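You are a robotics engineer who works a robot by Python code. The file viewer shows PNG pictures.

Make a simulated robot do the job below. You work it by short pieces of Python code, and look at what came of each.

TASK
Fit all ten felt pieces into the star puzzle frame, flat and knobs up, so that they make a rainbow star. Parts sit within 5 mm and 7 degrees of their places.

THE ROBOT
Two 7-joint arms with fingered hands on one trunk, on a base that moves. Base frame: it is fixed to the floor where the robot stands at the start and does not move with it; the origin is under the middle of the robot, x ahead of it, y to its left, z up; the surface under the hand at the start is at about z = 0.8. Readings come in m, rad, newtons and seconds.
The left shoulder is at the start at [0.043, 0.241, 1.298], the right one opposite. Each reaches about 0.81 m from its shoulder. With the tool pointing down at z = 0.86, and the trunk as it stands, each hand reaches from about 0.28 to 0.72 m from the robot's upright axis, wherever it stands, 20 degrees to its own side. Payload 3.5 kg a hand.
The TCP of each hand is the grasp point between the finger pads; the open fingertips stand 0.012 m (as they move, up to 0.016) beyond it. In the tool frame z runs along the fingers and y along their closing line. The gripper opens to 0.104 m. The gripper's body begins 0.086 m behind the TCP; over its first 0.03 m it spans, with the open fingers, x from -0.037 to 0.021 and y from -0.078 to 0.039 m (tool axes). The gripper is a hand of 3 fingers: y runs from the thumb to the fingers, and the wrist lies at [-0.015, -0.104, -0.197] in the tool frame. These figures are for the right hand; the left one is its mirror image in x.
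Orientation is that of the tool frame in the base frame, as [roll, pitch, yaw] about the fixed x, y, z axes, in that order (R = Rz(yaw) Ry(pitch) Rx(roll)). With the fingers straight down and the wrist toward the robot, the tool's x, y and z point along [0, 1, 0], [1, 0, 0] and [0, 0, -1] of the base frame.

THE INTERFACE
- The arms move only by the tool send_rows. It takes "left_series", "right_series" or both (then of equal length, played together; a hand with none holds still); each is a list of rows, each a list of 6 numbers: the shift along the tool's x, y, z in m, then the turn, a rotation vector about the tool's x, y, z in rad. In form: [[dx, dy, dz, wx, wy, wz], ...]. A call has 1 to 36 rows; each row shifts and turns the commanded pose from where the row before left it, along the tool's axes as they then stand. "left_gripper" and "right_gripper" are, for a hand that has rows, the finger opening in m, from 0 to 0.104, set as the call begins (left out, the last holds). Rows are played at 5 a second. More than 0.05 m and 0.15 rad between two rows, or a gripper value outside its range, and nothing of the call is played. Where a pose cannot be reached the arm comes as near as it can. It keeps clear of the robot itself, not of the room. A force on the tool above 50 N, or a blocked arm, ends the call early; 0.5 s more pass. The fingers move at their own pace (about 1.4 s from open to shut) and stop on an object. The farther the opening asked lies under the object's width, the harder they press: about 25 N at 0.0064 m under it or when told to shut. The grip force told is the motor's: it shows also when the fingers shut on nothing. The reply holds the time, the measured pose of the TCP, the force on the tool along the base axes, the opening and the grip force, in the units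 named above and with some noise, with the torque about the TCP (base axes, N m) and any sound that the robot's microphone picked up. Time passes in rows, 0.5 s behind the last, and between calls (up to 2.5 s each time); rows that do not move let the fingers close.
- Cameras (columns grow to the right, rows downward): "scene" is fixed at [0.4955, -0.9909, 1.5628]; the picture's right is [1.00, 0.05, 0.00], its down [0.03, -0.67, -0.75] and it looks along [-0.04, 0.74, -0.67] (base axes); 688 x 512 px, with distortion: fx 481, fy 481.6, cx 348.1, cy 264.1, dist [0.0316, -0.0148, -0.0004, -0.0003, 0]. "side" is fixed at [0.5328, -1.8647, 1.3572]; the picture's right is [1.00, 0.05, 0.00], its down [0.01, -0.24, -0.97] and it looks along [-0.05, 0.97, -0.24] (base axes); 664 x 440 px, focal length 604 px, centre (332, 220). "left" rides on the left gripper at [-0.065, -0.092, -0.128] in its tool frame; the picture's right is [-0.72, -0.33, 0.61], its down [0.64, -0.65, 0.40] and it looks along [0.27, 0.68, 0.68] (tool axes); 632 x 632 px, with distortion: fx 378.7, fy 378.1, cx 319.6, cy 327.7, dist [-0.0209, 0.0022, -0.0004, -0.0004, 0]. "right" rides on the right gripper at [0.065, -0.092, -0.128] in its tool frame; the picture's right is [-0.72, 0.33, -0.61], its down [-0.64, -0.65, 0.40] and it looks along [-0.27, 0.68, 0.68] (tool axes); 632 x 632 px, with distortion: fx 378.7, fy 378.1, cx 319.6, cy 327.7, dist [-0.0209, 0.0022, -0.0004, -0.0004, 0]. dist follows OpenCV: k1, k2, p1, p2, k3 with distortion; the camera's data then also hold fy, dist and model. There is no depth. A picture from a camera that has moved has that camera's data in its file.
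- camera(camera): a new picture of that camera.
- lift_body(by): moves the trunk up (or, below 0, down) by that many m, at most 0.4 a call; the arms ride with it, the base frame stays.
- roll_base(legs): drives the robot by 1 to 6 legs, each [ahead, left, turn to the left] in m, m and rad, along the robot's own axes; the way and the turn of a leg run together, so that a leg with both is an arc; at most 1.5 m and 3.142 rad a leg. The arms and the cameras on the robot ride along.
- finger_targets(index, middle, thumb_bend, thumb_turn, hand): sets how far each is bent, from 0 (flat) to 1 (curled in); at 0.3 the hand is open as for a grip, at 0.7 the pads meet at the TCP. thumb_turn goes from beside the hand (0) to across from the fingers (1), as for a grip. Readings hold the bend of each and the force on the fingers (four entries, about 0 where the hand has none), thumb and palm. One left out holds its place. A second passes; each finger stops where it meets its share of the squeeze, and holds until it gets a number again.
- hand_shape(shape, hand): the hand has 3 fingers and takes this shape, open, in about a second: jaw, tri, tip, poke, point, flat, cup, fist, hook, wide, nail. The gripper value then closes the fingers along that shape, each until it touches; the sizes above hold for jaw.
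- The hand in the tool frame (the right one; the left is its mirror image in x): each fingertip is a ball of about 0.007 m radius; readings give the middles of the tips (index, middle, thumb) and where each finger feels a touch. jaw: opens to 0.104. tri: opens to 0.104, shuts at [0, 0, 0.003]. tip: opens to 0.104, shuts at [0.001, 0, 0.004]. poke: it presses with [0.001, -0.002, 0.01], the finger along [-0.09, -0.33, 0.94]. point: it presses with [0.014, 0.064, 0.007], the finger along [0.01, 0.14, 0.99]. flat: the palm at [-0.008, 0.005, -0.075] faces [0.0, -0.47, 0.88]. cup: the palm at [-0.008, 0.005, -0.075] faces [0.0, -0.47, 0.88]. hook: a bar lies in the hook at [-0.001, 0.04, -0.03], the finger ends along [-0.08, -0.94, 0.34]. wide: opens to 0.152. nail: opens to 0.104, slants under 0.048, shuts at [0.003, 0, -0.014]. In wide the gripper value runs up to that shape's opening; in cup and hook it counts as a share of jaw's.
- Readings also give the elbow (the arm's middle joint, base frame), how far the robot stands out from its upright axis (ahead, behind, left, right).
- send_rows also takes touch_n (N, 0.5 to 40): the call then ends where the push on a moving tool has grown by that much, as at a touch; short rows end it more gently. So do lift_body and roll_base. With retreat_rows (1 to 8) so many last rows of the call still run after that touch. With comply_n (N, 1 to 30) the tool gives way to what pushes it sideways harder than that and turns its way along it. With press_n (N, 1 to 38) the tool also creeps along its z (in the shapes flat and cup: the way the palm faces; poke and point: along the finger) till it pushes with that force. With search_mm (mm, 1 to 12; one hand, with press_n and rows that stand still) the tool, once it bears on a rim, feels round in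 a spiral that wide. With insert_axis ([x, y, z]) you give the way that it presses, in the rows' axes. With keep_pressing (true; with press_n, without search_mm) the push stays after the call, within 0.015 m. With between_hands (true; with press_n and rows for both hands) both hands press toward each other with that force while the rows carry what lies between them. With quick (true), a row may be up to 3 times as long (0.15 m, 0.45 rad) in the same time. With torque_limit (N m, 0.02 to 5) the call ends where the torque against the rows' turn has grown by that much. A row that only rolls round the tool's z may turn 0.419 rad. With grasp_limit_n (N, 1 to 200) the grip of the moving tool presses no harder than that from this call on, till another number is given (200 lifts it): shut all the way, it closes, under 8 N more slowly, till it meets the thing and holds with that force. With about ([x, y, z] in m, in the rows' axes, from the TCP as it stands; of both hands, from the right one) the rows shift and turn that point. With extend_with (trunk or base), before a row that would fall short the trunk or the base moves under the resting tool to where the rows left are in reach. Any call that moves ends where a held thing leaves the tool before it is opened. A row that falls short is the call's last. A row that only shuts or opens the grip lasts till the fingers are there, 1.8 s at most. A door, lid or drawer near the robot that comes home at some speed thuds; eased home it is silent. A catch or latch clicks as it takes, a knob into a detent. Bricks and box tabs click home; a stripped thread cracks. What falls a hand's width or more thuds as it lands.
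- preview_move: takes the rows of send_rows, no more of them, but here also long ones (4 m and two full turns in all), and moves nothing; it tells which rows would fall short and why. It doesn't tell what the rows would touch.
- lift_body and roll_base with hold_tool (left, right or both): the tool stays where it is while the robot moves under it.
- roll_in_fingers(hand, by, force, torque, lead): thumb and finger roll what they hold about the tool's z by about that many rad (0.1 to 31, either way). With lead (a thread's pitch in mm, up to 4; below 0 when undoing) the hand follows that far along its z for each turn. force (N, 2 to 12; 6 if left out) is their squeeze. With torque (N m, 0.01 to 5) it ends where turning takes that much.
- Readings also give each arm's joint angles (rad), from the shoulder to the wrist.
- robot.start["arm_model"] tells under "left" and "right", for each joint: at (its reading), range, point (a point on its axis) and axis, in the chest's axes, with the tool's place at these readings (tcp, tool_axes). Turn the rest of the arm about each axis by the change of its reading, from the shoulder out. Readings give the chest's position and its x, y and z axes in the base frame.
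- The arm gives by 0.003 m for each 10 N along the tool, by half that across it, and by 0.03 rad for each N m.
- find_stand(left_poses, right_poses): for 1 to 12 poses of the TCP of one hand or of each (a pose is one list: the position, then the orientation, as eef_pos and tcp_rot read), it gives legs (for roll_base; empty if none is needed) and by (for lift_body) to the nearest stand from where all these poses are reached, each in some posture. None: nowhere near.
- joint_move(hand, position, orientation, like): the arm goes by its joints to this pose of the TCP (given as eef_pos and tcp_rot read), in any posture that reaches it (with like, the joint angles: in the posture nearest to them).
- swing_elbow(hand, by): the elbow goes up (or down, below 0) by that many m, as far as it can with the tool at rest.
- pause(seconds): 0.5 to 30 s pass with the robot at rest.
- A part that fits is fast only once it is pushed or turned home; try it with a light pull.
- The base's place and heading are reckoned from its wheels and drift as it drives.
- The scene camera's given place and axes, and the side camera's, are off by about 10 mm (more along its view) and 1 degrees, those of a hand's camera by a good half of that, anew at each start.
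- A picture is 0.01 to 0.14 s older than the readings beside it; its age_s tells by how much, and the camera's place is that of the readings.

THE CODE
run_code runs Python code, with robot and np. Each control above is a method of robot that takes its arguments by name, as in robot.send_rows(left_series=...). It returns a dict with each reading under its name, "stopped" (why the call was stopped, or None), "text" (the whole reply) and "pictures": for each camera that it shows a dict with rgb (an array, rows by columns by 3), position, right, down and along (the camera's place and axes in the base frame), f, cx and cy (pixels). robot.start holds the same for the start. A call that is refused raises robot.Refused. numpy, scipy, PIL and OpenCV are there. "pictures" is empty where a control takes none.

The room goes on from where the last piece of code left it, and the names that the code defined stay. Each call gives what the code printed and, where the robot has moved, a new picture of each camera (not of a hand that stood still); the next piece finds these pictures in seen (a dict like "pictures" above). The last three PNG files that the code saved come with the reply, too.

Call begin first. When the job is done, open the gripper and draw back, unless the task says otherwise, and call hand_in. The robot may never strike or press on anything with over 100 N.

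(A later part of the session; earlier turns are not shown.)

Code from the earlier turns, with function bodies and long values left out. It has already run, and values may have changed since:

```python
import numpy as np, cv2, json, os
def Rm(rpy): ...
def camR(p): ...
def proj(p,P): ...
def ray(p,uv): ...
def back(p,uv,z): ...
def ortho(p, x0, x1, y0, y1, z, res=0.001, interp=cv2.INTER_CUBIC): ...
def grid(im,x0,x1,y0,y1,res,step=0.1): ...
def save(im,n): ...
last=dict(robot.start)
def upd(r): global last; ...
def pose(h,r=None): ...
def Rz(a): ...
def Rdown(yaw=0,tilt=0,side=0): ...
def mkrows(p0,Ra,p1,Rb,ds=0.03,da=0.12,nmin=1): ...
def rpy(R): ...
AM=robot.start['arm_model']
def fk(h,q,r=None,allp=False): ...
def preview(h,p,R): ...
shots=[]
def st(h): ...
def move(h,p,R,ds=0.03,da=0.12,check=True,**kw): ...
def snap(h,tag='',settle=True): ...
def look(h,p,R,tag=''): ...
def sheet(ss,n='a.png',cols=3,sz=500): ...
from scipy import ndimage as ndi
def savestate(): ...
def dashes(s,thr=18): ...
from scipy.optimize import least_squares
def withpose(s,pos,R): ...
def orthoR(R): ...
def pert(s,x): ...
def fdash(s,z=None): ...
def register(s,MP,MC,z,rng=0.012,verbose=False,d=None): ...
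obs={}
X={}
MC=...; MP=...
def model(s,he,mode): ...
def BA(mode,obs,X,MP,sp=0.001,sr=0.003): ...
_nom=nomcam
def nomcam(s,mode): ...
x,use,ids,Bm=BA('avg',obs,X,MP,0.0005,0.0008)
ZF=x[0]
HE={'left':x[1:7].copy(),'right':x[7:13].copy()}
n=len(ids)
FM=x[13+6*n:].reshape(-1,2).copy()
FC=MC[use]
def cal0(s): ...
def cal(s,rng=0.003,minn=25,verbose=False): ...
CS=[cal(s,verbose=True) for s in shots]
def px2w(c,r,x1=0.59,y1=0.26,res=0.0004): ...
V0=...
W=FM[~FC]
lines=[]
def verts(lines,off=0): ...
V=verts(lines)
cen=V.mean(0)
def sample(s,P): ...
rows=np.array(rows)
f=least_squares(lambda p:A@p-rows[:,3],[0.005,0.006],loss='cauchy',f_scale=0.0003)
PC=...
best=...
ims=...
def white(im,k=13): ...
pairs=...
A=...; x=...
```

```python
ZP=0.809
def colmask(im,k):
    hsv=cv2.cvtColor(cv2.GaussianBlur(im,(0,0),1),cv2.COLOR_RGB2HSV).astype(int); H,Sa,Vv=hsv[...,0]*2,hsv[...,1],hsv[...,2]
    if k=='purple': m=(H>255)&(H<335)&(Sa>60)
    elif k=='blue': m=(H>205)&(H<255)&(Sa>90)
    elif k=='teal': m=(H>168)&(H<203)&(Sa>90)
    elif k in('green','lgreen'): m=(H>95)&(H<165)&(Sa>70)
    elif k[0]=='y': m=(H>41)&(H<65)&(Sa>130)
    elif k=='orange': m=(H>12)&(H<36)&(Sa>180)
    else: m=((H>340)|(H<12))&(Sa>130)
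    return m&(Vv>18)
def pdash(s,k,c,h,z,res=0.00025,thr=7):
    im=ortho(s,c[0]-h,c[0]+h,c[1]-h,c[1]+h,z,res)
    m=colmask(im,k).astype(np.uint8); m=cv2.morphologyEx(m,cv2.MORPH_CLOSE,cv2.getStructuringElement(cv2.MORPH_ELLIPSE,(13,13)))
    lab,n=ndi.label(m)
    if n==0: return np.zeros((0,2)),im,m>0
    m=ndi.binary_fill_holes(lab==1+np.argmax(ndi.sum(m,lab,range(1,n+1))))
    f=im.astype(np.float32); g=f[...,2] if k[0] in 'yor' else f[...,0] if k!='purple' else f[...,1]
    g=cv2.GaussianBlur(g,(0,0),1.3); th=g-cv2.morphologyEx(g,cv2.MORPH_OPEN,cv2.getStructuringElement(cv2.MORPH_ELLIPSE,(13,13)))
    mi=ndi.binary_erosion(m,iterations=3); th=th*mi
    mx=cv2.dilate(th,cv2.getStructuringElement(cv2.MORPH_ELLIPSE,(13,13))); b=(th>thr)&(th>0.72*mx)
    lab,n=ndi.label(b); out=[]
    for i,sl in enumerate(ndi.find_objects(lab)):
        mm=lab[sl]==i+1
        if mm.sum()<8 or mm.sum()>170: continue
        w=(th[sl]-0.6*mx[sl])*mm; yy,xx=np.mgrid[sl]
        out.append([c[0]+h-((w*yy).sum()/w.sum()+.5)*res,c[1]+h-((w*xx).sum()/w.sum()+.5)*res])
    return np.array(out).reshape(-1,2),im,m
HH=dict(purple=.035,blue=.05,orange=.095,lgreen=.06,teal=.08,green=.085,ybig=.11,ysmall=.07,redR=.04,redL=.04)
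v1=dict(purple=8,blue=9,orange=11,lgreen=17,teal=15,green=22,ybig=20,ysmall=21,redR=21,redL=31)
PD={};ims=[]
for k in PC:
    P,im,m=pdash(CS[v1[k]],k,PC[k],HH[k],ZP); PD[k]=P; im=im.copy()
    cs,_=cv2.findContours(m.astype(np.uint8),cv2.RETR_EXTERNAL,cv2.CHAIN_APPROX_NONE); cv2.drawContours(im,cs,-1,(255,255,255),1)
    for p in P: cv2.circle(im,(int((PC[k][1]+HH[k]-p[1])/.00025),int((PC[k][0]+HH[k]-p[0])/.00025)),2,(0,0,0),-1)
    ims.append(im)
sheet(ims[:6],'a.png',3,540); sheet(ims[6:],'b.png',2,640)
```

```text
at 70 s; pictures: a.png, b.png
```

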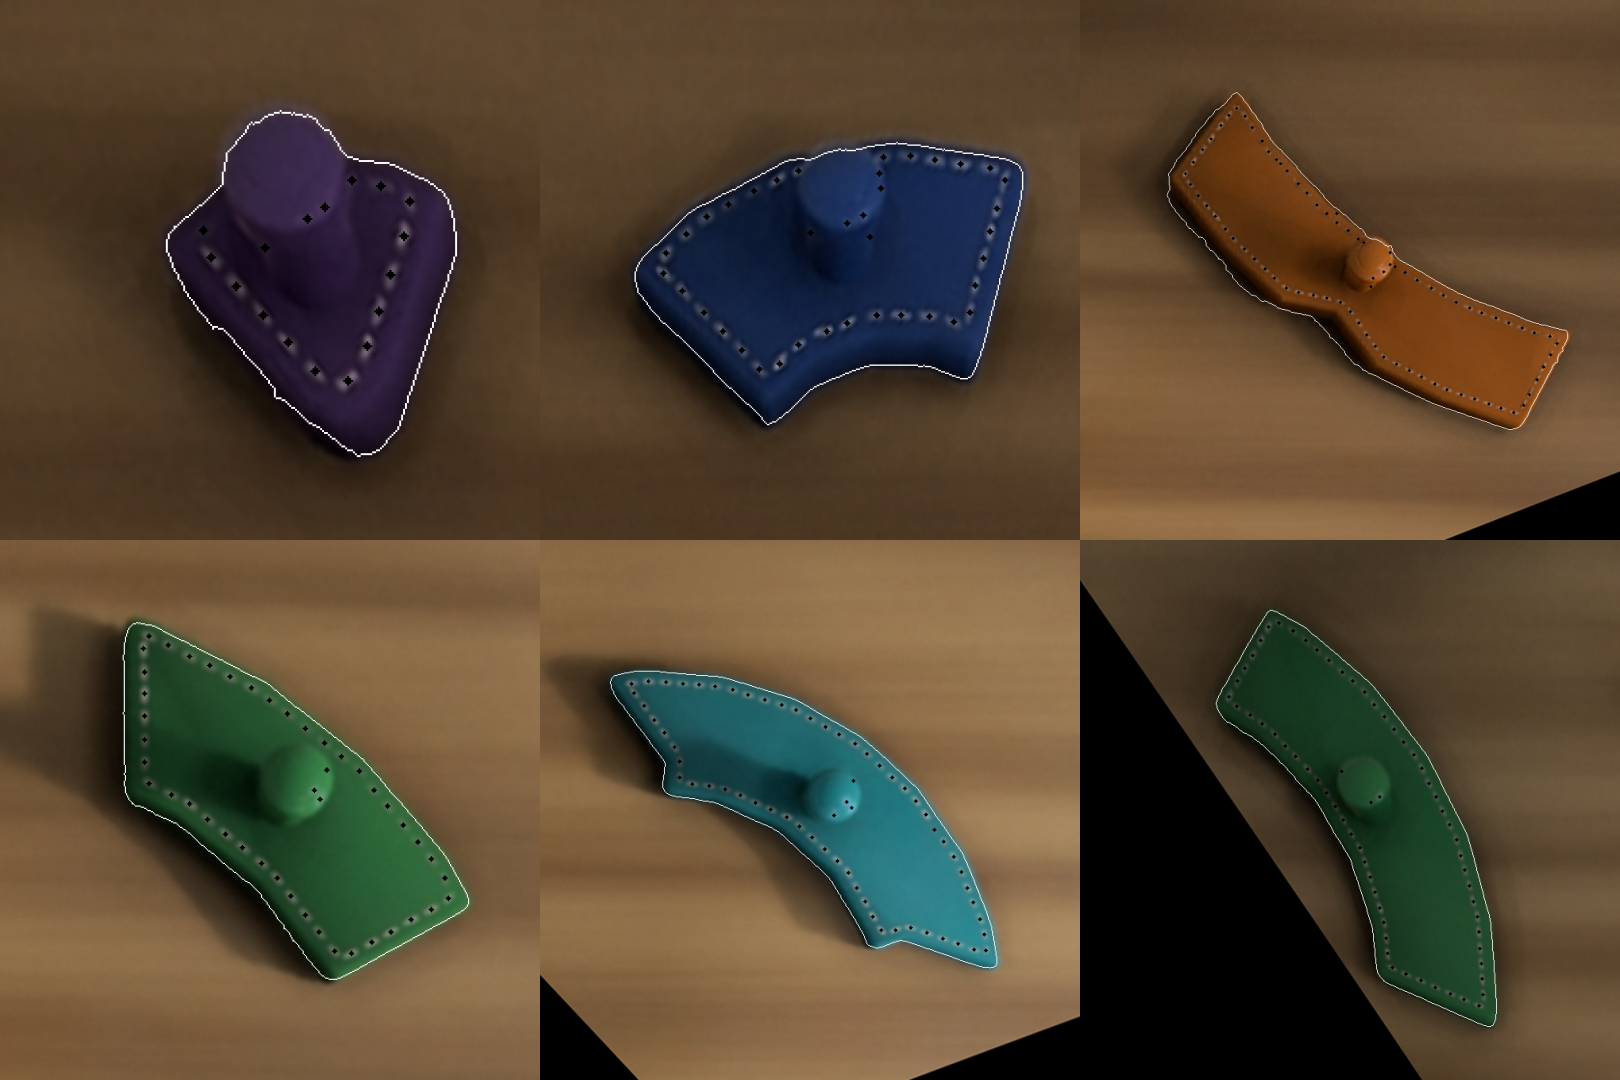

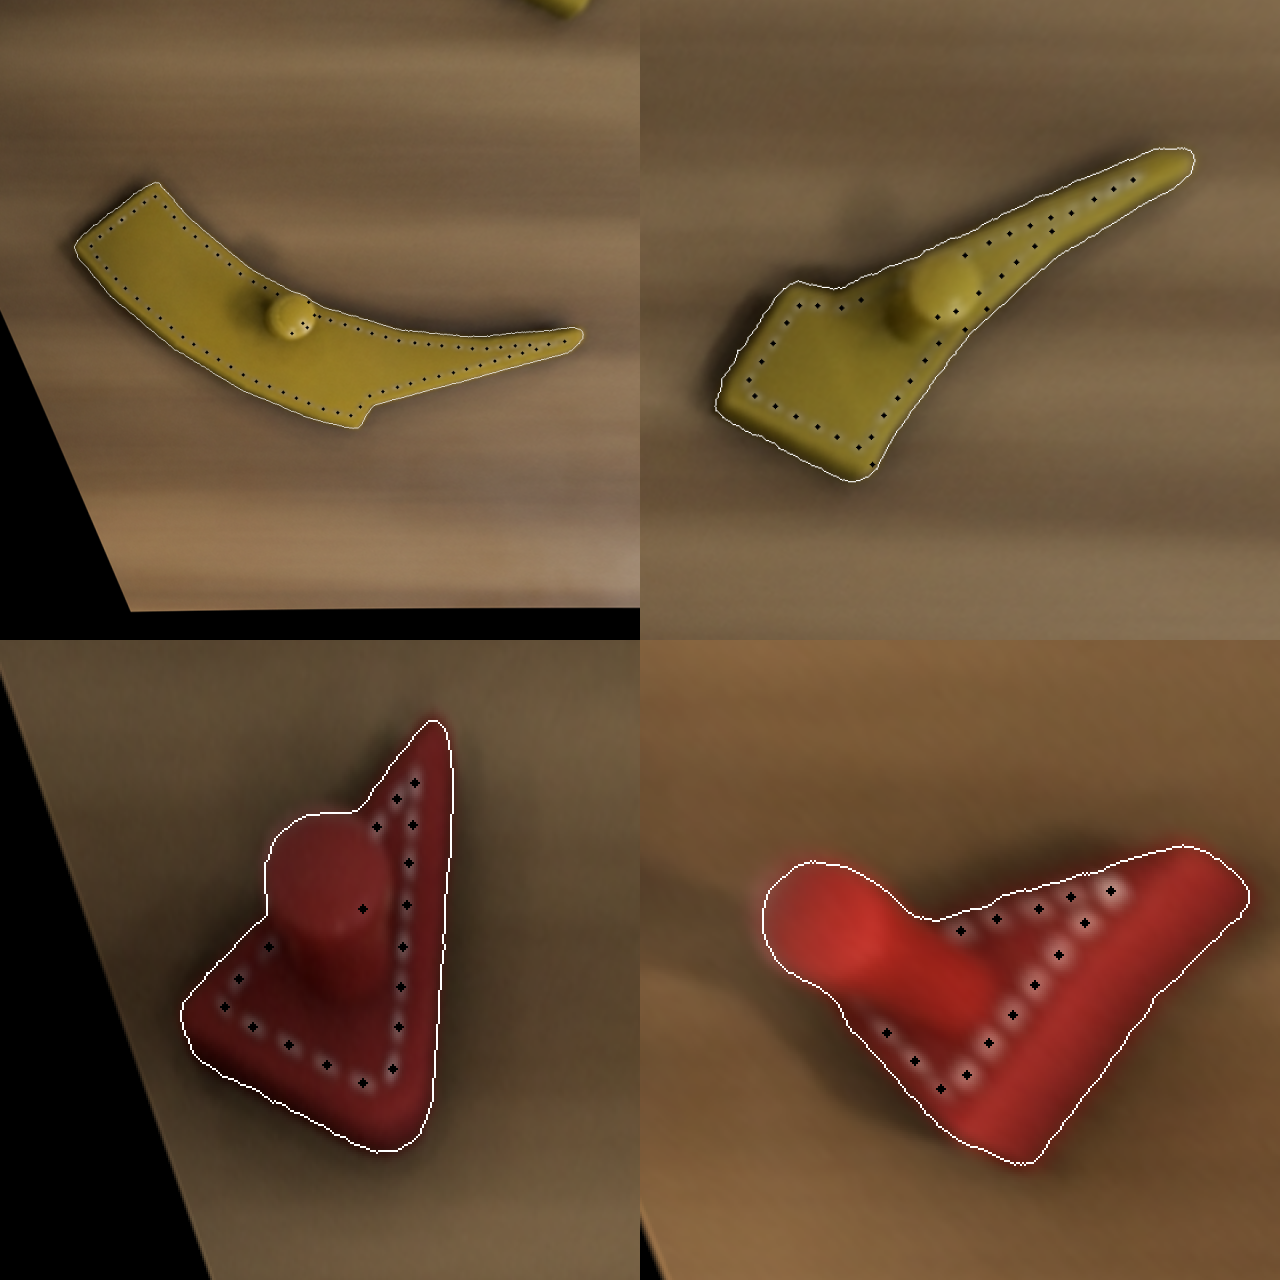

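```python
VP=verts(lines,0.0055)   # pocket polygon (sharp tips)
def sdpoly(P,V):
    P=np.asarray(P); d=np.full(len(P),1e9); ins=np.zeros(len(P),bool)
    for k in range(len(V)):
        a,b=V[k],V[(k+1)%len(V)]; e=b-a; t=np.clip(((P-a)@e)/(e@e),0,1); d=np.minimum(d,np.linalg.norm(P-a-t[:,None]*e,axis=1))
        ins^=((a[1]>P[:,1])!=(b[1]>P[:,1]))&(P[:,0]<a[0]+(P[:,1]-a[1])*e[0]/(e[1]+1e-15))
    return np.where(ins,d,-d)
# knob-top centres in those top views (by eye), to drop false dashes
kn=dict(purple=(283,172,540),blue=(300,188,540),orange=(291,261,540),lgreen=(297,240,540),teal=(293,254,540),green=(284,242,540),ybig=(293,317,640),ysmall=(306,288,640),redR=(328,235,640),redL=(183,280,640))
KT0={k:np.array([PC[k][0]+HH[k]-r/n*2*HH[k],PC[k][1]+HH[k]-c/n*2*HH[k]]) for k,(c,r,n) in kn.items()}
for k in PD: PD[k]=PD[k][np.linalg.norm(PD[k]-KT0[k],axis=1)>0.0105]
band=dict(purple=0,blue=1,teal=2,green=3,lgreen=3,ybig=4,ysmall=4,orange=5,redR=6,redL=6)
def R2(a): return np.array([[np.cos(a),-np.sin(a)],[np.sin(a),np.cos(a)]])
def sdband(Q,b,C,rr,ds,da):
    r=np.linalg.norm(Q-C,axis=1); d=sdpoly(Q,VP)-ds
    if b>0: d=np.minimum(d,r-rr[b-1]-da)
    if b<6: d=np.minimum(d,rr[b]-r-da)
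    return d
def coarse(k,C,rr):
    P=PD[k]-PD[k].mean(0); b=band[k]; res=0.001
    gx=np.arange(0.25,0.62,res); gy=np.arange(-0.08,0.29,res); G=np.stack(np.meshgrid(gx,gy,indexing='ij'),-1)
    D=sdband(G.reshape(-1,2),b,C,rr,0.005,0.004).reshape(G.shape[:2]); Sc=(np.exp(-(D/0.002)**2)+0.25*(D>0)).astype(np.float32)
    out=[]
    for a in np.radians(np.arange(0,360,3)):
        Q=np.round(P@R2(a).T/res).astype(int); o=Q.min(0); T=np.zeros(Q.max(0)-o+1,np.float32); T[tuple((Q-o).T)]=1
        m=cv2.matchTemplate(Sc,T,cv2.TM_CCORR); i=np.unravel_index(m.argmax(),m.shape)
        out.append((m.max()/len(P),a,gx[0]+(i[0]-o[0])*res,gy[0]+(i[1]-o[1])*res))
    out.sort(reverse=True); return out
sol={}
for t in range(0,10,2):
    C=VP[t]; rr=0.039+0.036*np.arange(6)
    sol[t]={k:coarse(k,C,rr) for k in PD}
    print(t,{k:round(float(v[0][0]),2) for k,v in sol[t].items()},round(sum(v[0][0] for v in sol[t].values()),2))
```

```text
0 {'purple': 1.01, 'blue': 0.79, 'orange': 0.8, 'lgreen': 0.84, 'teal': 0.82, 'green': 0.88, 'ybig': 0.81, 'ysmall': 0.81, 'redR': 0.94, 'redL': 1.02} 8.72
2 {'purple': 1.03, 'blue': 0.89, 'orange': 0.79, 'lgreen': 0.83, 'teal': 0.87, 'green': 0.85, 'ybig': 0.77, 'ysmall': 0.85, 'redR': 0.93, 'redL': 1.08} 8.89
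4 {'purple': 1.07, 'blue': 0.88, 'orange': 0.93, 'lgreen': 0.86, 'teal': 0.9, 'green': 0.89, 'ybig': 0.85, 'ysmall': 0.75, 'redR': 0.96, 'redL': 0.97} 9.05
6 {'purple': 0.94, 'blue': 0.71, 'orange': 0.78, 'lgreen': 0.84, 'teal': 0.74, 'green': 0.88, 'ybig': 0.77, 'ysmall': 0.74, 'redR': 1.0, 'redL': 1.0} 8.38
8 {'purple': 1.09, 'blue': 0.84, 'orange': 0.69, 'lgreen': 0.84, 'teal': 0.88, 'green': 0.89, 'ybig': 0.81, 'ysmall': 0.82, 'redR': 0.77, 'redL': 0.92} 8.55
at 70 s; pictures: none, as the robot has not moved
```

```python
names=list(PD); M0={k:PD[k].mean(0) for k in names}
def unpack(x): return x[:2],x[2:8],x[8],x[9],x[10:14],{k:x[14+3*i:17+3*i] for i,k in enumerate(names)}
def place(k,pp,P): return (P-M0[k])@R2(pp[0]).T+pp[1:]
def sdpiece(k,Q,x,sides,ds=None,da=None):
    C,rr,ds_,da_,cut,_=unpack(x); ds=ds_ if ds is None else ds; da=da_ if da is None else da
    d=sdband(Q,band[k],C,rr,ds,da)
    if band[k] in(3,4):
        a,o=cut[:2] if band[k]==3 else cut[2:]
        d=np.minimum(d,sides[k]*((Q-C)@np.array([-np.sin(a),np.cos(a)])-o)-da)
    return d
def refine(C,rr,pp):
    ang=lambda Q:np.arctan2(*(Q-C).T[::-1]); a0=ang(cen); wrap=lambda a:(a-a0+np.pi)%(2*np.pi)-np.pi
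    sides={};cut=[]
    for a,b in(('green','lgreen'),('ybig','ysmall')):
        A=wrap(ang(place(a,pp[a],PD[a]))); sides[a]=np.sign(A.mean()); sides[b]=-sides[a]
        cut+=[a0+(A.min()-0.025 if sides[a]>0 else A.max()+0.025),0]
    x0=np.r_[C,rr,0.005,0.004,cut,np.concatenate([pp[k] for k in names])]
    def res(x):
        P=unpack(x)[5]; return np.r_[np.concatenate([sdpiece(k,place(k,P[k],PD[k]),x,sides) for k in names]),x[[11,13]]*0.05]
    f=least_squares(res,x0,loss='soft_l1',f_scale=0.001,max_nfev=40); f=least_squares(res,f.x,loss='cauchy',f_scale=0.0005,max_nfev=40)
    return f.x,sides,f.cost
fits={}
for t in range(0,10,2):
    C=VP[t]; rr=0.039+0.036*np.arange(6); ss=sol[t]
    for it in range(2):
        pp={k:np.array(ss[k][0][1:]) for k in names}
        # the two greens / yellows / reds lie on opposite sides
        u=cen-C; u=np.array([-u[1],u[0]])
        for a,b in(('green','lgreen'),('ybig','ysmall'),('redR','redL')):
            for c in ss[b]:
                if ((np.array(c[2:])-C)@u)*((pp[a][1:]-C)@u)<0: pp[b]=np.array(c[1:]); break
        x,sides,cost=refine(C,rr,pp); C,rr=x[:2],x[2:8]
        if it==0: ss={k:coarse(k,C,rr) for k in names}
    fits[t]=(x,sides,cost); P=unpack(x)[5]
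    print(t,round(cost*1e6,1),(x[:2]-VP[t]).round(4),x[2:14].round(4),{k:round(float(np.sqrt(np.mean(sdpiece(k,place(k,P[k],PD[k]),x,sides)**2))*1000),2) for k in names})
COL=dict(purple=(160,60,200),blue=(50,80,255),orange=(255,130,0),lgreen=(90,230,90),teal=(0,200,210),green=(0,140,50),ybig=(240,220,0),ysmall=(255,255,140),redR=(255,0,0),redL=(255,90,110))
def w2p(P,x1=0.59,y1=0.26,res=0.0004): P=np.asarray(P); return np.stack([(y1-P[...,1])/res-.5,(x1-P[...,0])/res-.5],-1)
def drawfit(x):
    im=np.zeros((750,750,3),np.uint8); cv2.polylines(im,[np.round(w2p(VP)).astype(np.int32)],True,(200,200,200),1)
    P=unpack(x)[5]
    for k in names:
        for q in w2p(place(k,P[k],PD[k])): cv2.circle(im,(int(round(q[0])),int(round(q[1]))),2,COL[k],-1)
    return im
o=sorted(fits,key=lambda t:fits[t][2]); save(np.hstack([drawfit(fits[o[0]][0]),drawfit(fits[o[1]][0])]),'a.png')
```

```text
0 19.6 [-0.0127 -0.0033] [ 2.7300e-02  6.4800e-02  1.0230e-01  1.4010e-01  1.7830e-01  2.1640e-01
  4.9000e-03  4.3000e-03  3.3721e+00 -1.3000e-03  2.8818e+00  5.0000e-04] {'purple': 0.99, 'blue': 2.6, 'orange': 0.63, 'lgreen': 0.41, 'teal': 0.3, 'green': 0.37, 'ybig': 0.28, 'ysmall': 0.51, 'redR': 0.9, 'redL': 0.21}
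2 29.8 [-0.0163  0.0051] [ 3.5900e-02  7.1100e-02  1.0640e-01  1.4190e-01  1.7710e-01  2.1250e-01
  6.5000e-03  3.1000e-03  2.0372e+00 -4.0000e-04  1.6215e+00 -3.5000e-03] {'purple': 1.61, 'blue': 2.83, 'orange': 0.61, 'lgreen': 0.28, 'teal': 1.03, 'green': 0.21, 'ybig': 0.21, 'ysmall': 2.23, 'redR': 1.55, 'redL': 0.4}
4 27.4 [0.0064 0.0008] [ 3.170e-02  6.800e-02  1.043e-01  1.408e-01  1.771e-01  2.134e-01
  5.100e-03  3.600e-03  8.426e-01 -6.000e-04  3.904e-01 -4.100e-03] {'purple': 1.13, 'blue': 2.63, 'orange': 0.52, 'lgreen': 0.24, 'teal': 0.53, 'green': 0.21, 'ybig': 0.84, 'ysmall': 2.65, 'redR': 1.66, 'redL': 0.44}
6 8.0 [ 0.013  -0.0091] [ 2.830e-02  6.620e-02  1.042e-01  1.423e-01  1.803e-01  2.185e-01
  4.800e-03  4.400e-03 -4.731e-01 -6.000e-04 -8.857e-01 -1.300e-03] {'purple': 0.31, 'blue': 2.58, 'orange': 0.34, 'lgreen': 0.21, 'teal': 0.22, 'green': 0.17, 'ybig': 0.18, 'ysmall': 0.57, 'redR': 0.12, 'redL': 0.15}
8 25.9 [-0.0026 -0.0041] [ 3.9000e-02  7.1600e-02  1.0430e-01  1.3730e-01  1.7000e-01  2.0300e-01
  9.3000e-03  1.9000e-03 -1.6896e+00 -7.0000e-04 -2.1068e+00 -5.8000e-03] {'purple': 0.8, 'blue': 2.56, 'orange': 0.48, 'lgreen': 0.64, 'teal': 0.45, 'green': 0.52, 'ybig': 0.33, 'ysmall': 1.91, 'redR': 0.47, 'redL': 2.51}
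at 70 s; pictures: a.png
```

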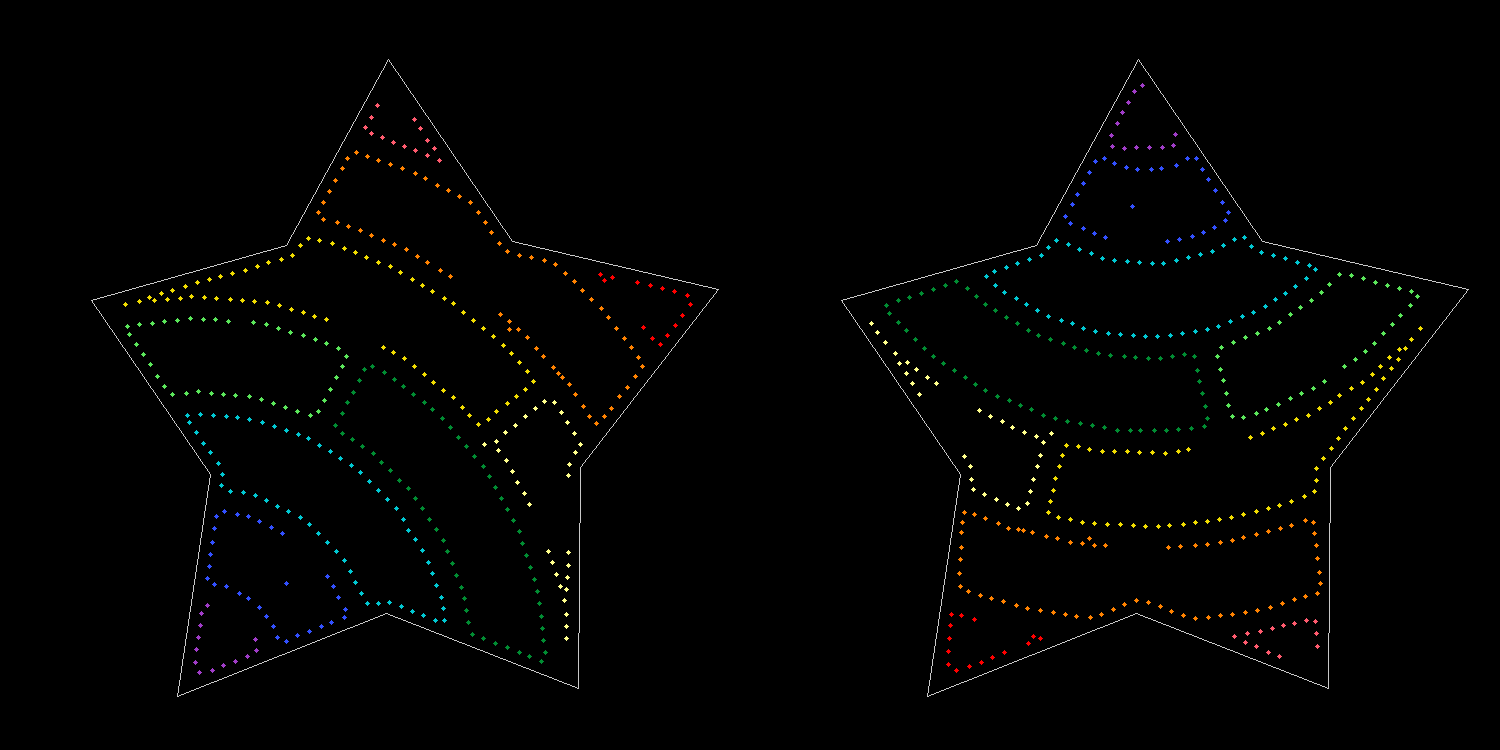

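```python
PD['blue']=PD['blue'][np.abs(sdpiece('blue',place('blue',unpack(fits[6][0])[5]['blue'],PD['blue']),fits[6][0],fits[6][1]))<0.002]
XF,SIDES,_=fits[6]; PP=unpack(XF)[5]
ims=[]
for k,i in (('redL',31),('redL',32),('green',7),('orange',3),('purple',34),('blue',7)):
    s=CS[i]; c=proj(s,np.r_[KT0[k]*0.5+0.5*M0[k],0.815]); u,v=int(c[0]),int(c[1])
    im=cv2.copyMakeBorder(s['rgb'],50,50,50,50,0)[v+10:v+90,u+10:u+90]; ims.append(cv2.resize(im,(500,500),interpolation=cv2.INTER_CUBIC))
    print(k,i,u-40,v-40,np.linalg.norm(s['position']-np.r_[M0[k],0.82]).round(3),np.degrees(np.arctan2(s['position'][2]-0.82,np.linalg.norm(s['position'][:2]-M0[k]))).round())
sheet(ims)
for k in names: print(k,M0[k].round(3),'->',PP[k][1:].round(3),'turn',round((np.degrees(PP[k][0])+180)%360-180,1))
```

```text
redL 31 212 1 0.383 37.0
redL 32 42 -27 0.391 39.0
green 7 478 -22 0.388 29.0
orange 3 522 18 0.314 46.0
purple 34 436 558 0.393 32.0
blue 7 290 207 0.307 37.0
purple [0.648 0.036] -> [0.331 0.173] turn -50.0
blue [ 0.661 -0.071] -> [0.358 0.153] turn -53.6
orange [ 0.479 -0.189] -> [0.479 0.064] turn 179.2
lgreen [ 0.313 -0.262] -> [0.445 0.165] turn 33.5
teal [ 0.267 -0.422] -> [0.386 0.131] turn -1.7
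green [ 0.65  -0.292] -> [0.386 0.079] turn 2.2
ybig [ 0.488 -0.456] -> [0.464 0.122] turn -179.3
ysmall [ 0.629 -0.56 ] -> [0.391 0.042] turn -114.5
redR [ 0.689 -0.403] -> [ 0.468 -0.001] turn 81.1
redL [0.522 0.349] -> [0.535 0.099] turn -73.3
at 70 s; pictures: a.png
```

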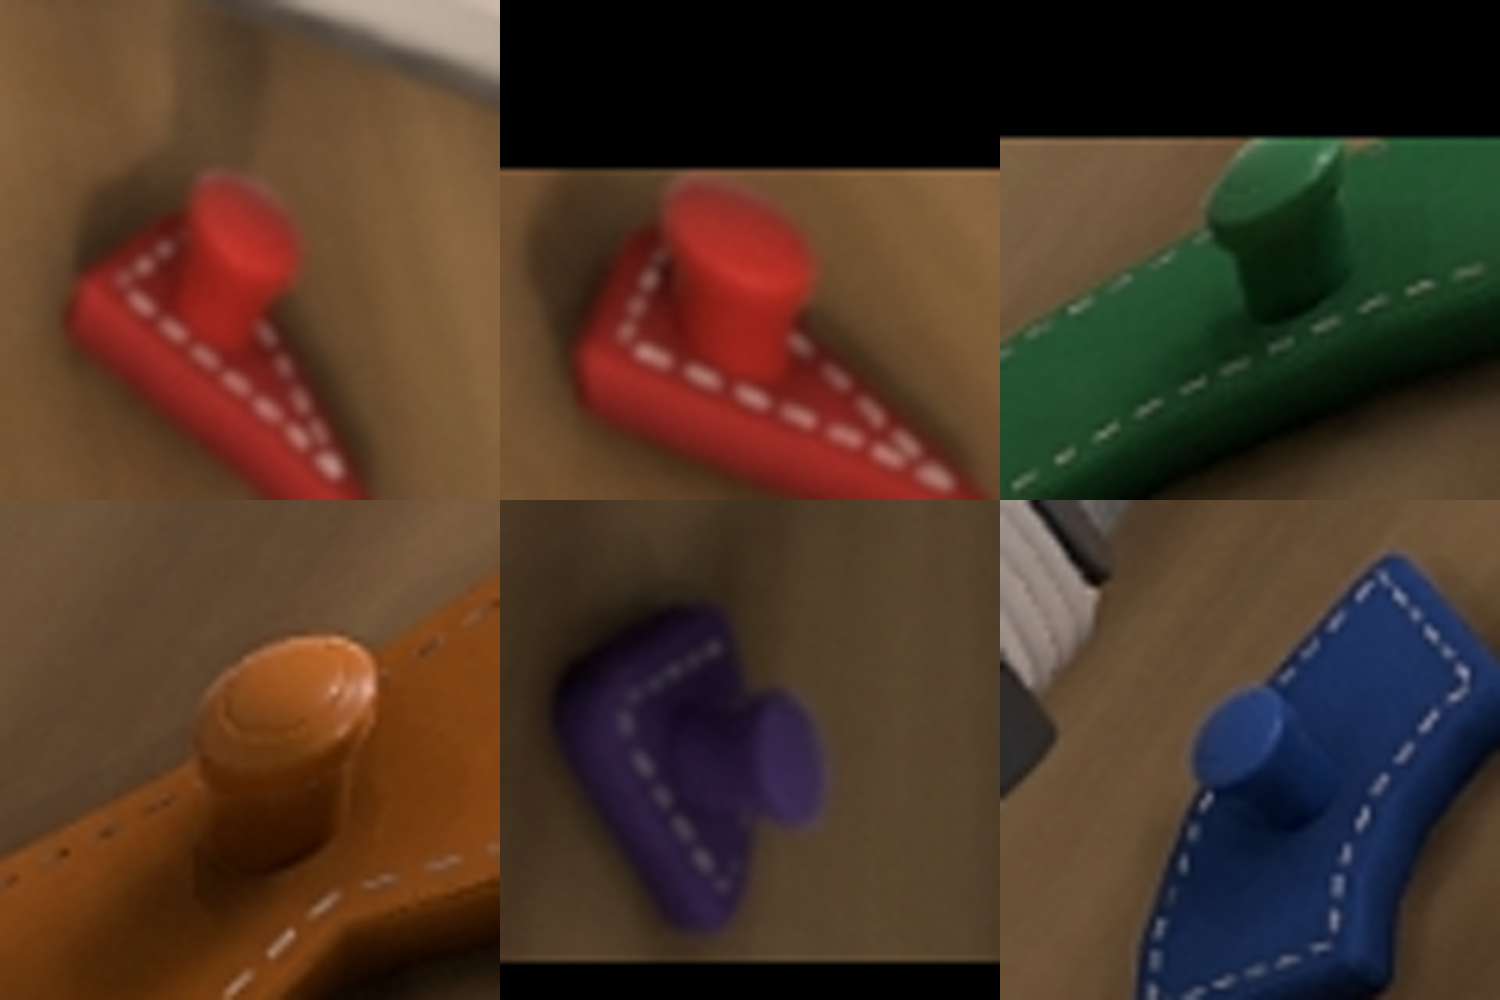

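```python
v2=dict(purple=30,blue=24,orange=17,lgreen=15,teal=17,green=24,ybig=19,ysmall=22,redR=24,redL=14)
ZK=0.825; K0={}
ims=[]
for k in names:
    s=CS[v1[k]]; a=np.r_[KT0[k],ZP]; d=a-s['position']; K0[k]=(s['position']+d*(ZK-s['position'][2])/d[2])[:2]
    for i in (v1[k],v2[k]):
        h=0.02; im=ortho(CS[i],K0[k][0]-h,K0[k][0]+h,K0[k][1]-h,K0[k][1]+h,ZK,0.000125); im=np.clip(im*1.6,0,255).astype(np.uint8)
        cv2.circle(im,(160,160),60,(255,255,255),1); cv2.drawMarker(im,(160,160),(255,255,255),0,10); cv2.putText(im,f"{k} {i} {(CS[i]['position']-np.r_[K0[k],ZK]).round(2)}",(2,14),0,.45,(255,255,255)); ims.append(im)
sheet(ims,'a.png',4,320)
print(K0)
```

```text
{'purple': array([0.64865299, 0.03658743]), 'blue': array([ 0.66119617, -0.07021128]), 'orange': array([ 0.47649348, -0.18853601]), 'lgreen': array([ 0.31159212, -0.26255065]), 'teal': array([ 0.26743719, -0.42248728]), 'green': array([ 0.64965261, -0.29299029]), 'ybig': array([ 0.48881052, -0.44623981]), 'ysmall': array([ 0.62907525, -0.55871018]), 'redR': array([ 0.68860257, -0.40345965]), 'redL': array([0.5190414 , 0.35283592])}
at 70 s; pictures: a.png
```

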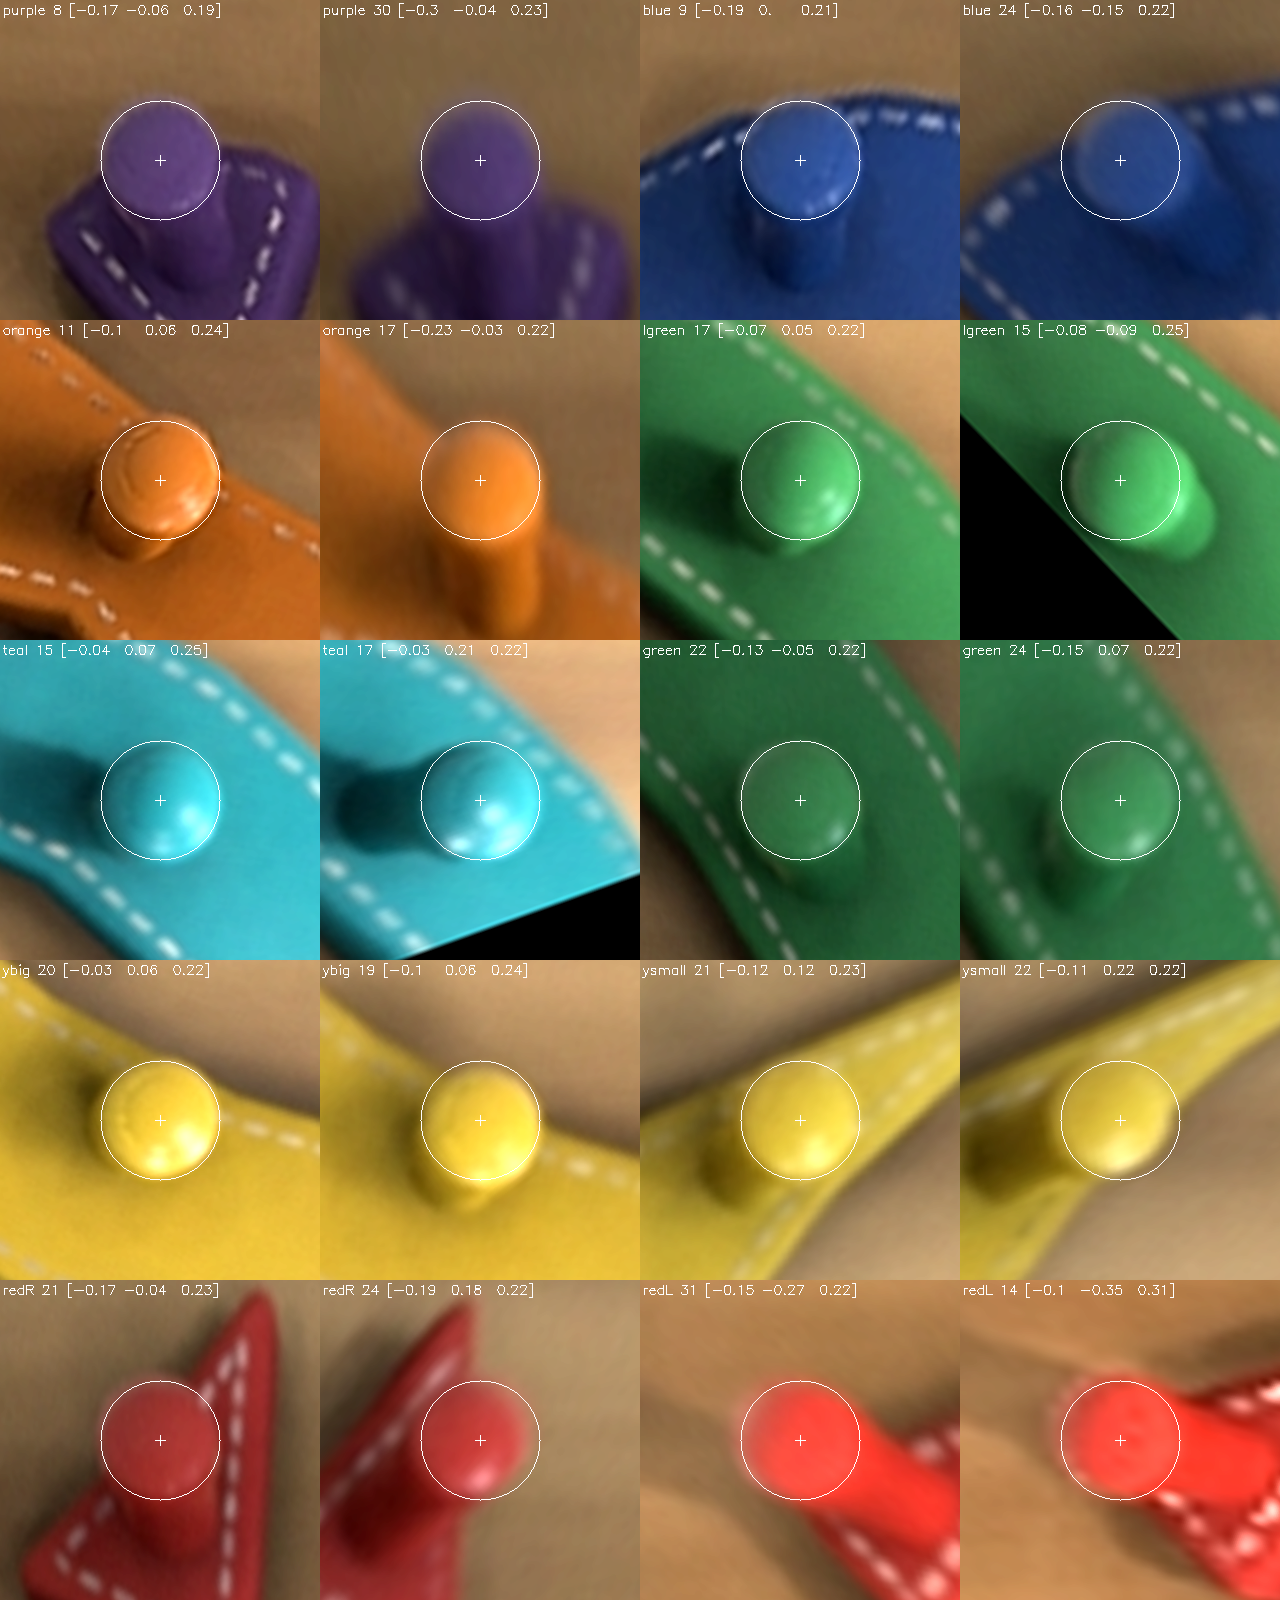

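```python
KT={k:place(k,PP[k],K0[k]) for k in names}; TURN={k:(np.degrees(PP[k][0])+180)%360-180 for k in names}
def fkJ(h,q,c0,C):
    m=AM[h]; T=np.eye(4); pts=[];ax=[]
    for i in range(7):
        a=np.array(m['axis'][i]); a=a/np.linalg.norm(a); c=np.array(m['point'][i])
        pts.append(T[:3,:3]@c+T[:3,3]); ax.append(T[:3,:3]@a)
        R=cv2.Rodrigues(a*(q[i]-m['at'][i]))[0]; A=np.eye(4); A[:3,:3]=R; A[:3,3]=c-R@c; T=T@A
    p=c0+C@(T[:3,:3]@np.array(m['tcp'])+T[:3,3]); R=C@T[:3,:3]@np.array(m['tool_axes']).T
    pts=c0+np.array(pts)@C.T; ax=np.array(ax)@C.T
    return p,R,np.r_[np.cross(ax,p-pts).T,ax.T],pts
def ik(h,p,R,q0,dz=0,ez=None,it=60):
    c0=np.array(last['chest position'])+[0,0,dz]; C=np.array(last['chest axes']).T; q=np.array(q0,float); rg=np.array(AM[h]['range'])
    for _ in range(it):
        pp,RR,J,pts=fkJ(h,q,c0,C); e=np.r_[p-pp,0.2*cv2.Rodrigues(orthoR(R@RR.T))[0].ravel()]; J=J.copy(); J[3:]*=0.2
        if np.linalg.norm(e)<3e-4: break
        free=np.ones(7,bool)
        for _2 in range(2):
            Jf=J*free; dq=Jf.T@np.linalg.solve(Jf@Jf.T+4e-4*np.eye(6),e)
            free&=~(((q>=rg[:,1]-0.031)&(dq>0))|((q<=rg[:,0]+0.031)&(dq<0)))
        q=np.clip(q+dq*min(1,0.3/abs(dq).max()),rg[:,0]+0.03,rg[:,1]-0.03)
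    return q,np.linalg.norm(e)<1.5e-3,pts
QN={'right':[0.5,0.4,-0.5,1.6,0.4,-1.3,0.2],'left':[0.98,0.23,-1.38,1.5,0.5,-1.3,1.3]}
def yawrange(h,P,z,dz):
    out={}
    for y0,rng in ((0,range(0,181,15)),(0,range(0,-181,-15))):
        q=QN[h]
        for y in rng:
            q2,ok,pts=ik(h,np.r_[P,z],Rdown(y),q,dz)
            if ok and q2[3]>0.45: out[y]=pts[3]; q=q2
    return out
for dz in (0,-0.1,-0.15):
    print('dz',dz)
    for k in names:
        txt=f'{k:7s} turn {TURN[k]:6.0f} '
        for h in ('right','left'):
            for P in (K0[k],KT[k]):
                if h=='left' and P[1]<-0.2: txt+='      -      '; continue
                o=yawrange(h,P,0.822,dz); txt+=f' {h[0]}[{min(o):4d},{max(o):4d}]' if o else f' {h[0]}[  none   ]'
        print(txt)
```

```text
dz 0
purple  turn    -50  r[  none   ] r[   0, 120] l[  none   ] l[-180,  75]
blue    turn    -54  r[  none   ] r[ -15, 120] l[  none   ] l[-180,  90]
orange  turn    179  r[-120, 120] r[ -30,  90] l[  none   ] l[-105,  75]
lgreen  turn     34  r[-120, 180] r[  15,  75]      -       l[-150, 150]
teal    turn     -2  r[-180, 180] r[ -15, 120]      -       l[-180,  90]
green   turn      2  r[ -15,   0] r[ -45, 135]      -       l[-180,  90]
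ybig    turn   -179  r[-120,  60] r[ -15,  90]      -       l[-120, 105]
ysmall  turn   -115  r[  none   ] r[ -60, 135]      -       l[-180, 105]
redR    turn     81  r[  none   ] r[ -60, 105]      -       l[-105,  60]
redL    turn    -73  r[  none   ] r[  15,  45] l[ -60, 105] l[ -75,  60]
dz -0.1
purple  turn    -50  r[  none   ] r[   0, 135] l[ -30,  15] l[-180,  60]
blue    turn    -54  r[ -15,  30] r[ -15, 135] l[  none   ] l[-180,  75]
orange  turn    179  r[ -90, 180] r[ -45, 120] l[ -75, -15] l[-135, 105]
lgreen  turn     34  r[ -90, 180] r[   0, 105]      -       l[-180, 105]
teal    turn     -2  r[-180, 180] r[ -30, 135]      -       l[-180,  75]
code24:21: RuntimeWarning: divide by zero encountered in scalar divide
  q=np.clip(q+dq*min(1,0.3/abs(dq).max()),rg[:,0]+0.03,rg[:,1]-0.03)
green   turn      2  r[ -60,  30] r[ -30, 165]      -       l[-180,  75]
ybig    turn   -179  r[-150,  75] r[ -30, 105]      -       l[-180, 105]
ysmall  turn   -115  r[  none   ] r[ -45, 180]      -       l[-180,  75]
redR    turn     81  r[  none   ] r[ -90, 135]      -       l[-135,  90]
redL    turn    -73  r[  none   ] r[ -15,  75] l[ -90, 135] l[-105,  90]
dz -0.15
purple  turn    -50  r[  15,  30] r[   0, 150] l[ -45,  30] l[-180,  60]
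blue    turn    -54  r[ -30,  45] r[ -15, 150] l[  none   ] l[-180,  60]
orange  turn    179  r[-180, 180] r[ -60, 120] l[ -90, -15] l[-150, 120]
lgreen  turn     34  r[ -75, 180] r[   0, 105]      -       l[-180,  90]
teal    turn     -2  r[-180, 180] r[ -30, 150]      -       l[-180,  75]
green   turn      2  r[ -60,  45] r[ -15, 180]      -       l[-180,  75]
ybig    turn   -179  r[-150,  90] r[ -30, 120]      -       l[-180, 105]
ysmall  turn   -115  r[ -45, -30] r[ -30, 180]      -       l[-180,  75]
redR    turn     81  r[ -30, -15] r[-105, 150]      -       l[-150, 105]
redL    turn    -73  r[  none   ] r[ -15,  90] l[-105, 150] l[-120, 105]
at 70 s; pictures: none, as the robot has not moved
```

```python
import warnings; warnings.filterwarnings('ignore')
for dy,dz in ((-0.15,-0.1),(-0.2,-0.1),(-0.2,-0.14)):
    print('dy',dy,'dz',dz)
    for k in names+['stage1','stage2']:
        txt=f'{k:7s} turn {TURN.get(k,0):6.0f} '
        Ps=(K0[k],KT[k]) if k in K0 else (np.array([0.38 if k=='stage1' else 0.48,-0.15]),)*2
        for h,P in (('right',Ps[0]),('left',Ps[0]),('left',Ps[1])):
            o=yawrange(h,P-[0,dy],0.822,dz); txt+=f' {h[0]}[{min(o):4d},{max(o):4d}]' if o else f' {h[0]}[  none   ]'
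        print(txt)
```

```text
dy -0.15 dz -0.1
purple  turn    -50  r[  none   ] l[ -45,  45] l[-180,  90]
blue    turn    -54  r[  none   ] l[ -30,  15] l[-180,  90]
orange  turn    179  r[-105, 135] l[-120,  60] l[-180, 120]
lgreen  turn     34  r[ -75, 180] l[-180,  30] l[-180, 120]
teal    turn     -2  r[-105, 180] l[ -90, -60] l[-180,  90]
green   turn      2  r[ -45,  45] l[  none   ] l[-180,  90]
ybig    turn   -179  r[-165, 135] l[  none   ] l[-180, 120]
ysmall  turn   -115  r[ -75,  15] l[  none   ] l[-180,  90]
redR    turn     81  r[ -30,   0] l[  none   ] l[-180, 105]
redL    turn    -73  r[  none   ] l[ -45, 120] l[-105, 120]
stage1  turn      0  r[ -45, 180] l[-180,  75] l[-180,  75]
stage2  turn      0  r[ -90, 120] l[-120,  90] l[-120,  90]
dy -0.2 dz -0.1
purple  turn    -50  r[  none   ] l[ -45,  60] l[-180, 105]
blue    turn    -54  r[  none   ] l[ -30,  30] l[-180, 105]
orange  turn    179  r[ -75, 120] l[-135,  90] l[-180, 120]
lgreen  turn     34  r[ -60, 180] l[-180,  60] l[-180, 135]
teal    turn     -2  r[ -90, 180] l[-135, -30] l[-180, 105]
green   turn      2  r[ -30,  45] l[  none   ] l[-180,  90]
ybig    turn   -179  r[-180, 180] l[  none   ] l[-180, 120]
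ysmall  turn   -115  r[ -75,  30] l[  none   ] l[-180,  90]
redR    turn     81  r[ -15,  15] l[  none   ] l[-180, 105]
redL    turn    -73  r[  none   ] l[ -30, 105] l[ -90, 120]
stage1  turn      0  r[ -45, 180] l[-180,  75] l[-180,  75]
stage2  turn      0  r[ -60, 120] l[-135, 105] l[-135, 105]
dy -0.2 dz -0.14
purple  turn    -50  r[  none   ] l[ -45,  60] l[-180, 105]
blue    turn    -54  r[  none   ] l[ -45,  45] l[-180, 105]
orange  turn    179  r[ -90, 135] l[-135, 105] l[-180, 120]
lgreen  turn     34  r[ -45, 180] l[-180,  60] l[-180, 120]
teal    turn     -2  r[ -75, 180] l[-135, -30] l[-180, 105]
green   turn      2  r[ -30,  45] l[  none   ] l[-180,  90]
ybig    turn   -179  r[-180, 180] l[  none   ] l[-180, 120]
ysmall  turn   -115  r[ -75,  45] l[  none   ] l[-180,  90]
redR    turn     81  r[ -30,  15] l[  none   ] l[-180, 105]
redL    turn    -73  r[  none   ] l[ -30, 120] l[-105, 135]
stage1  turn      0  r[ -30, 180] l[-180,  75] l[-180,  75]
stage2  turn      0  r[ -60, 120] l[-150, 120] l[-150, 120]
at 70 s; pictures: none, as the robot has not moved
```

```python
move('right',[0.40,-0.05,1.0],Rdown(60)); move('right',[0.42,-0.28,1.10],Rdown(10)); print(st('right'))
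for b in (-0.06,-0.05):
    r=upd(robot.lift_body(by=b)); print(r['stopped'],last['chest position'],last['chest axes'],last['stands out']); print(st('left')); print(st('right'))
```

```text
right p=[ 0.422  -0.279   1.1016] rpy=[-179.9    0.4  100.2] F=[-0.4, 0.2, -0.5] w=0.0002 g=0.1 elbow=[0.146, -0.5236, 1.2515] q=[1.016, 1.267, -0.88, 2.309, 1.04, -1.306, 0.813] chest=[0.0229, -0.0005, 1.3002]
None [0.0363, -0.0002, 1.2399] [[0.9949, 0.0, -0.1012], [0.0, 1.0, -0.0001], [0.1012, 0.0001, 0.9949]] [0.663, 0.24, 0.309, 0.592]
left p=[0.5485 0.0294 1.1302] rpy=[1.747e+02 1.000e-01 9.000e+01] F=[-0.2, 0.1, 0.1] w=0.0958 g=0.0 elbow=[0.3417, 0.2449, 1.1368] q=[1.265, 0.072, -0.778, 1.702, 0.37, -1.943, 0.855] chest=[0.0363, -0.0002, 1.2399]
right p=[ 0.4217 -0.2803  1.0425] rpy=[-179.7    0.3  100.3] F=[-0.8, -0.3, -0.8] w=0.0002 g=0.1 elbow=[0.1516, -0.5188, 1.1639] q=[0.806, 1.22, -0.59, 2.351, 1.028, -1.403, 0.771] chest=[0.0363, -0.0002, 1.2399]
None [0.0494, -0.0003, 1.19] [[0.9902, 0.0, -0.1398], [0.0, 1.0, 0.0], [0.1398, 0.0, 0.9902]] [0.662, 0.24, 0.307, 0.592]
left p=[0.5498 0.0301 1.0811] rpy=[174.6   0.   90. ] F=[-0.3, 0.3, 0.3] w=0.0958 g=0.0 elbow=[0.3488, 0.2302, 1.0753] q=[1.248, 0.03, -0.723, 1.763, 0.29, -2.009, 0.808] chest=[0.0494, -0.0003, 1.19]
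right p=[ 0.4228 -0.2801  0.9914] rpy=[-179.7    0.3  100.3] F=[0.3, 0.0, -0.2] w=0.0002 g=0.1 elbow=[0.1566, -0.5187, 1.0997] q=[0.71, 1.204, -0.44, 2.403, 1.021, -1.45, 0.764] chest=[0.0494, -0.0003, 1.19]
at 77 s; pictures: scene, right, left, side
```

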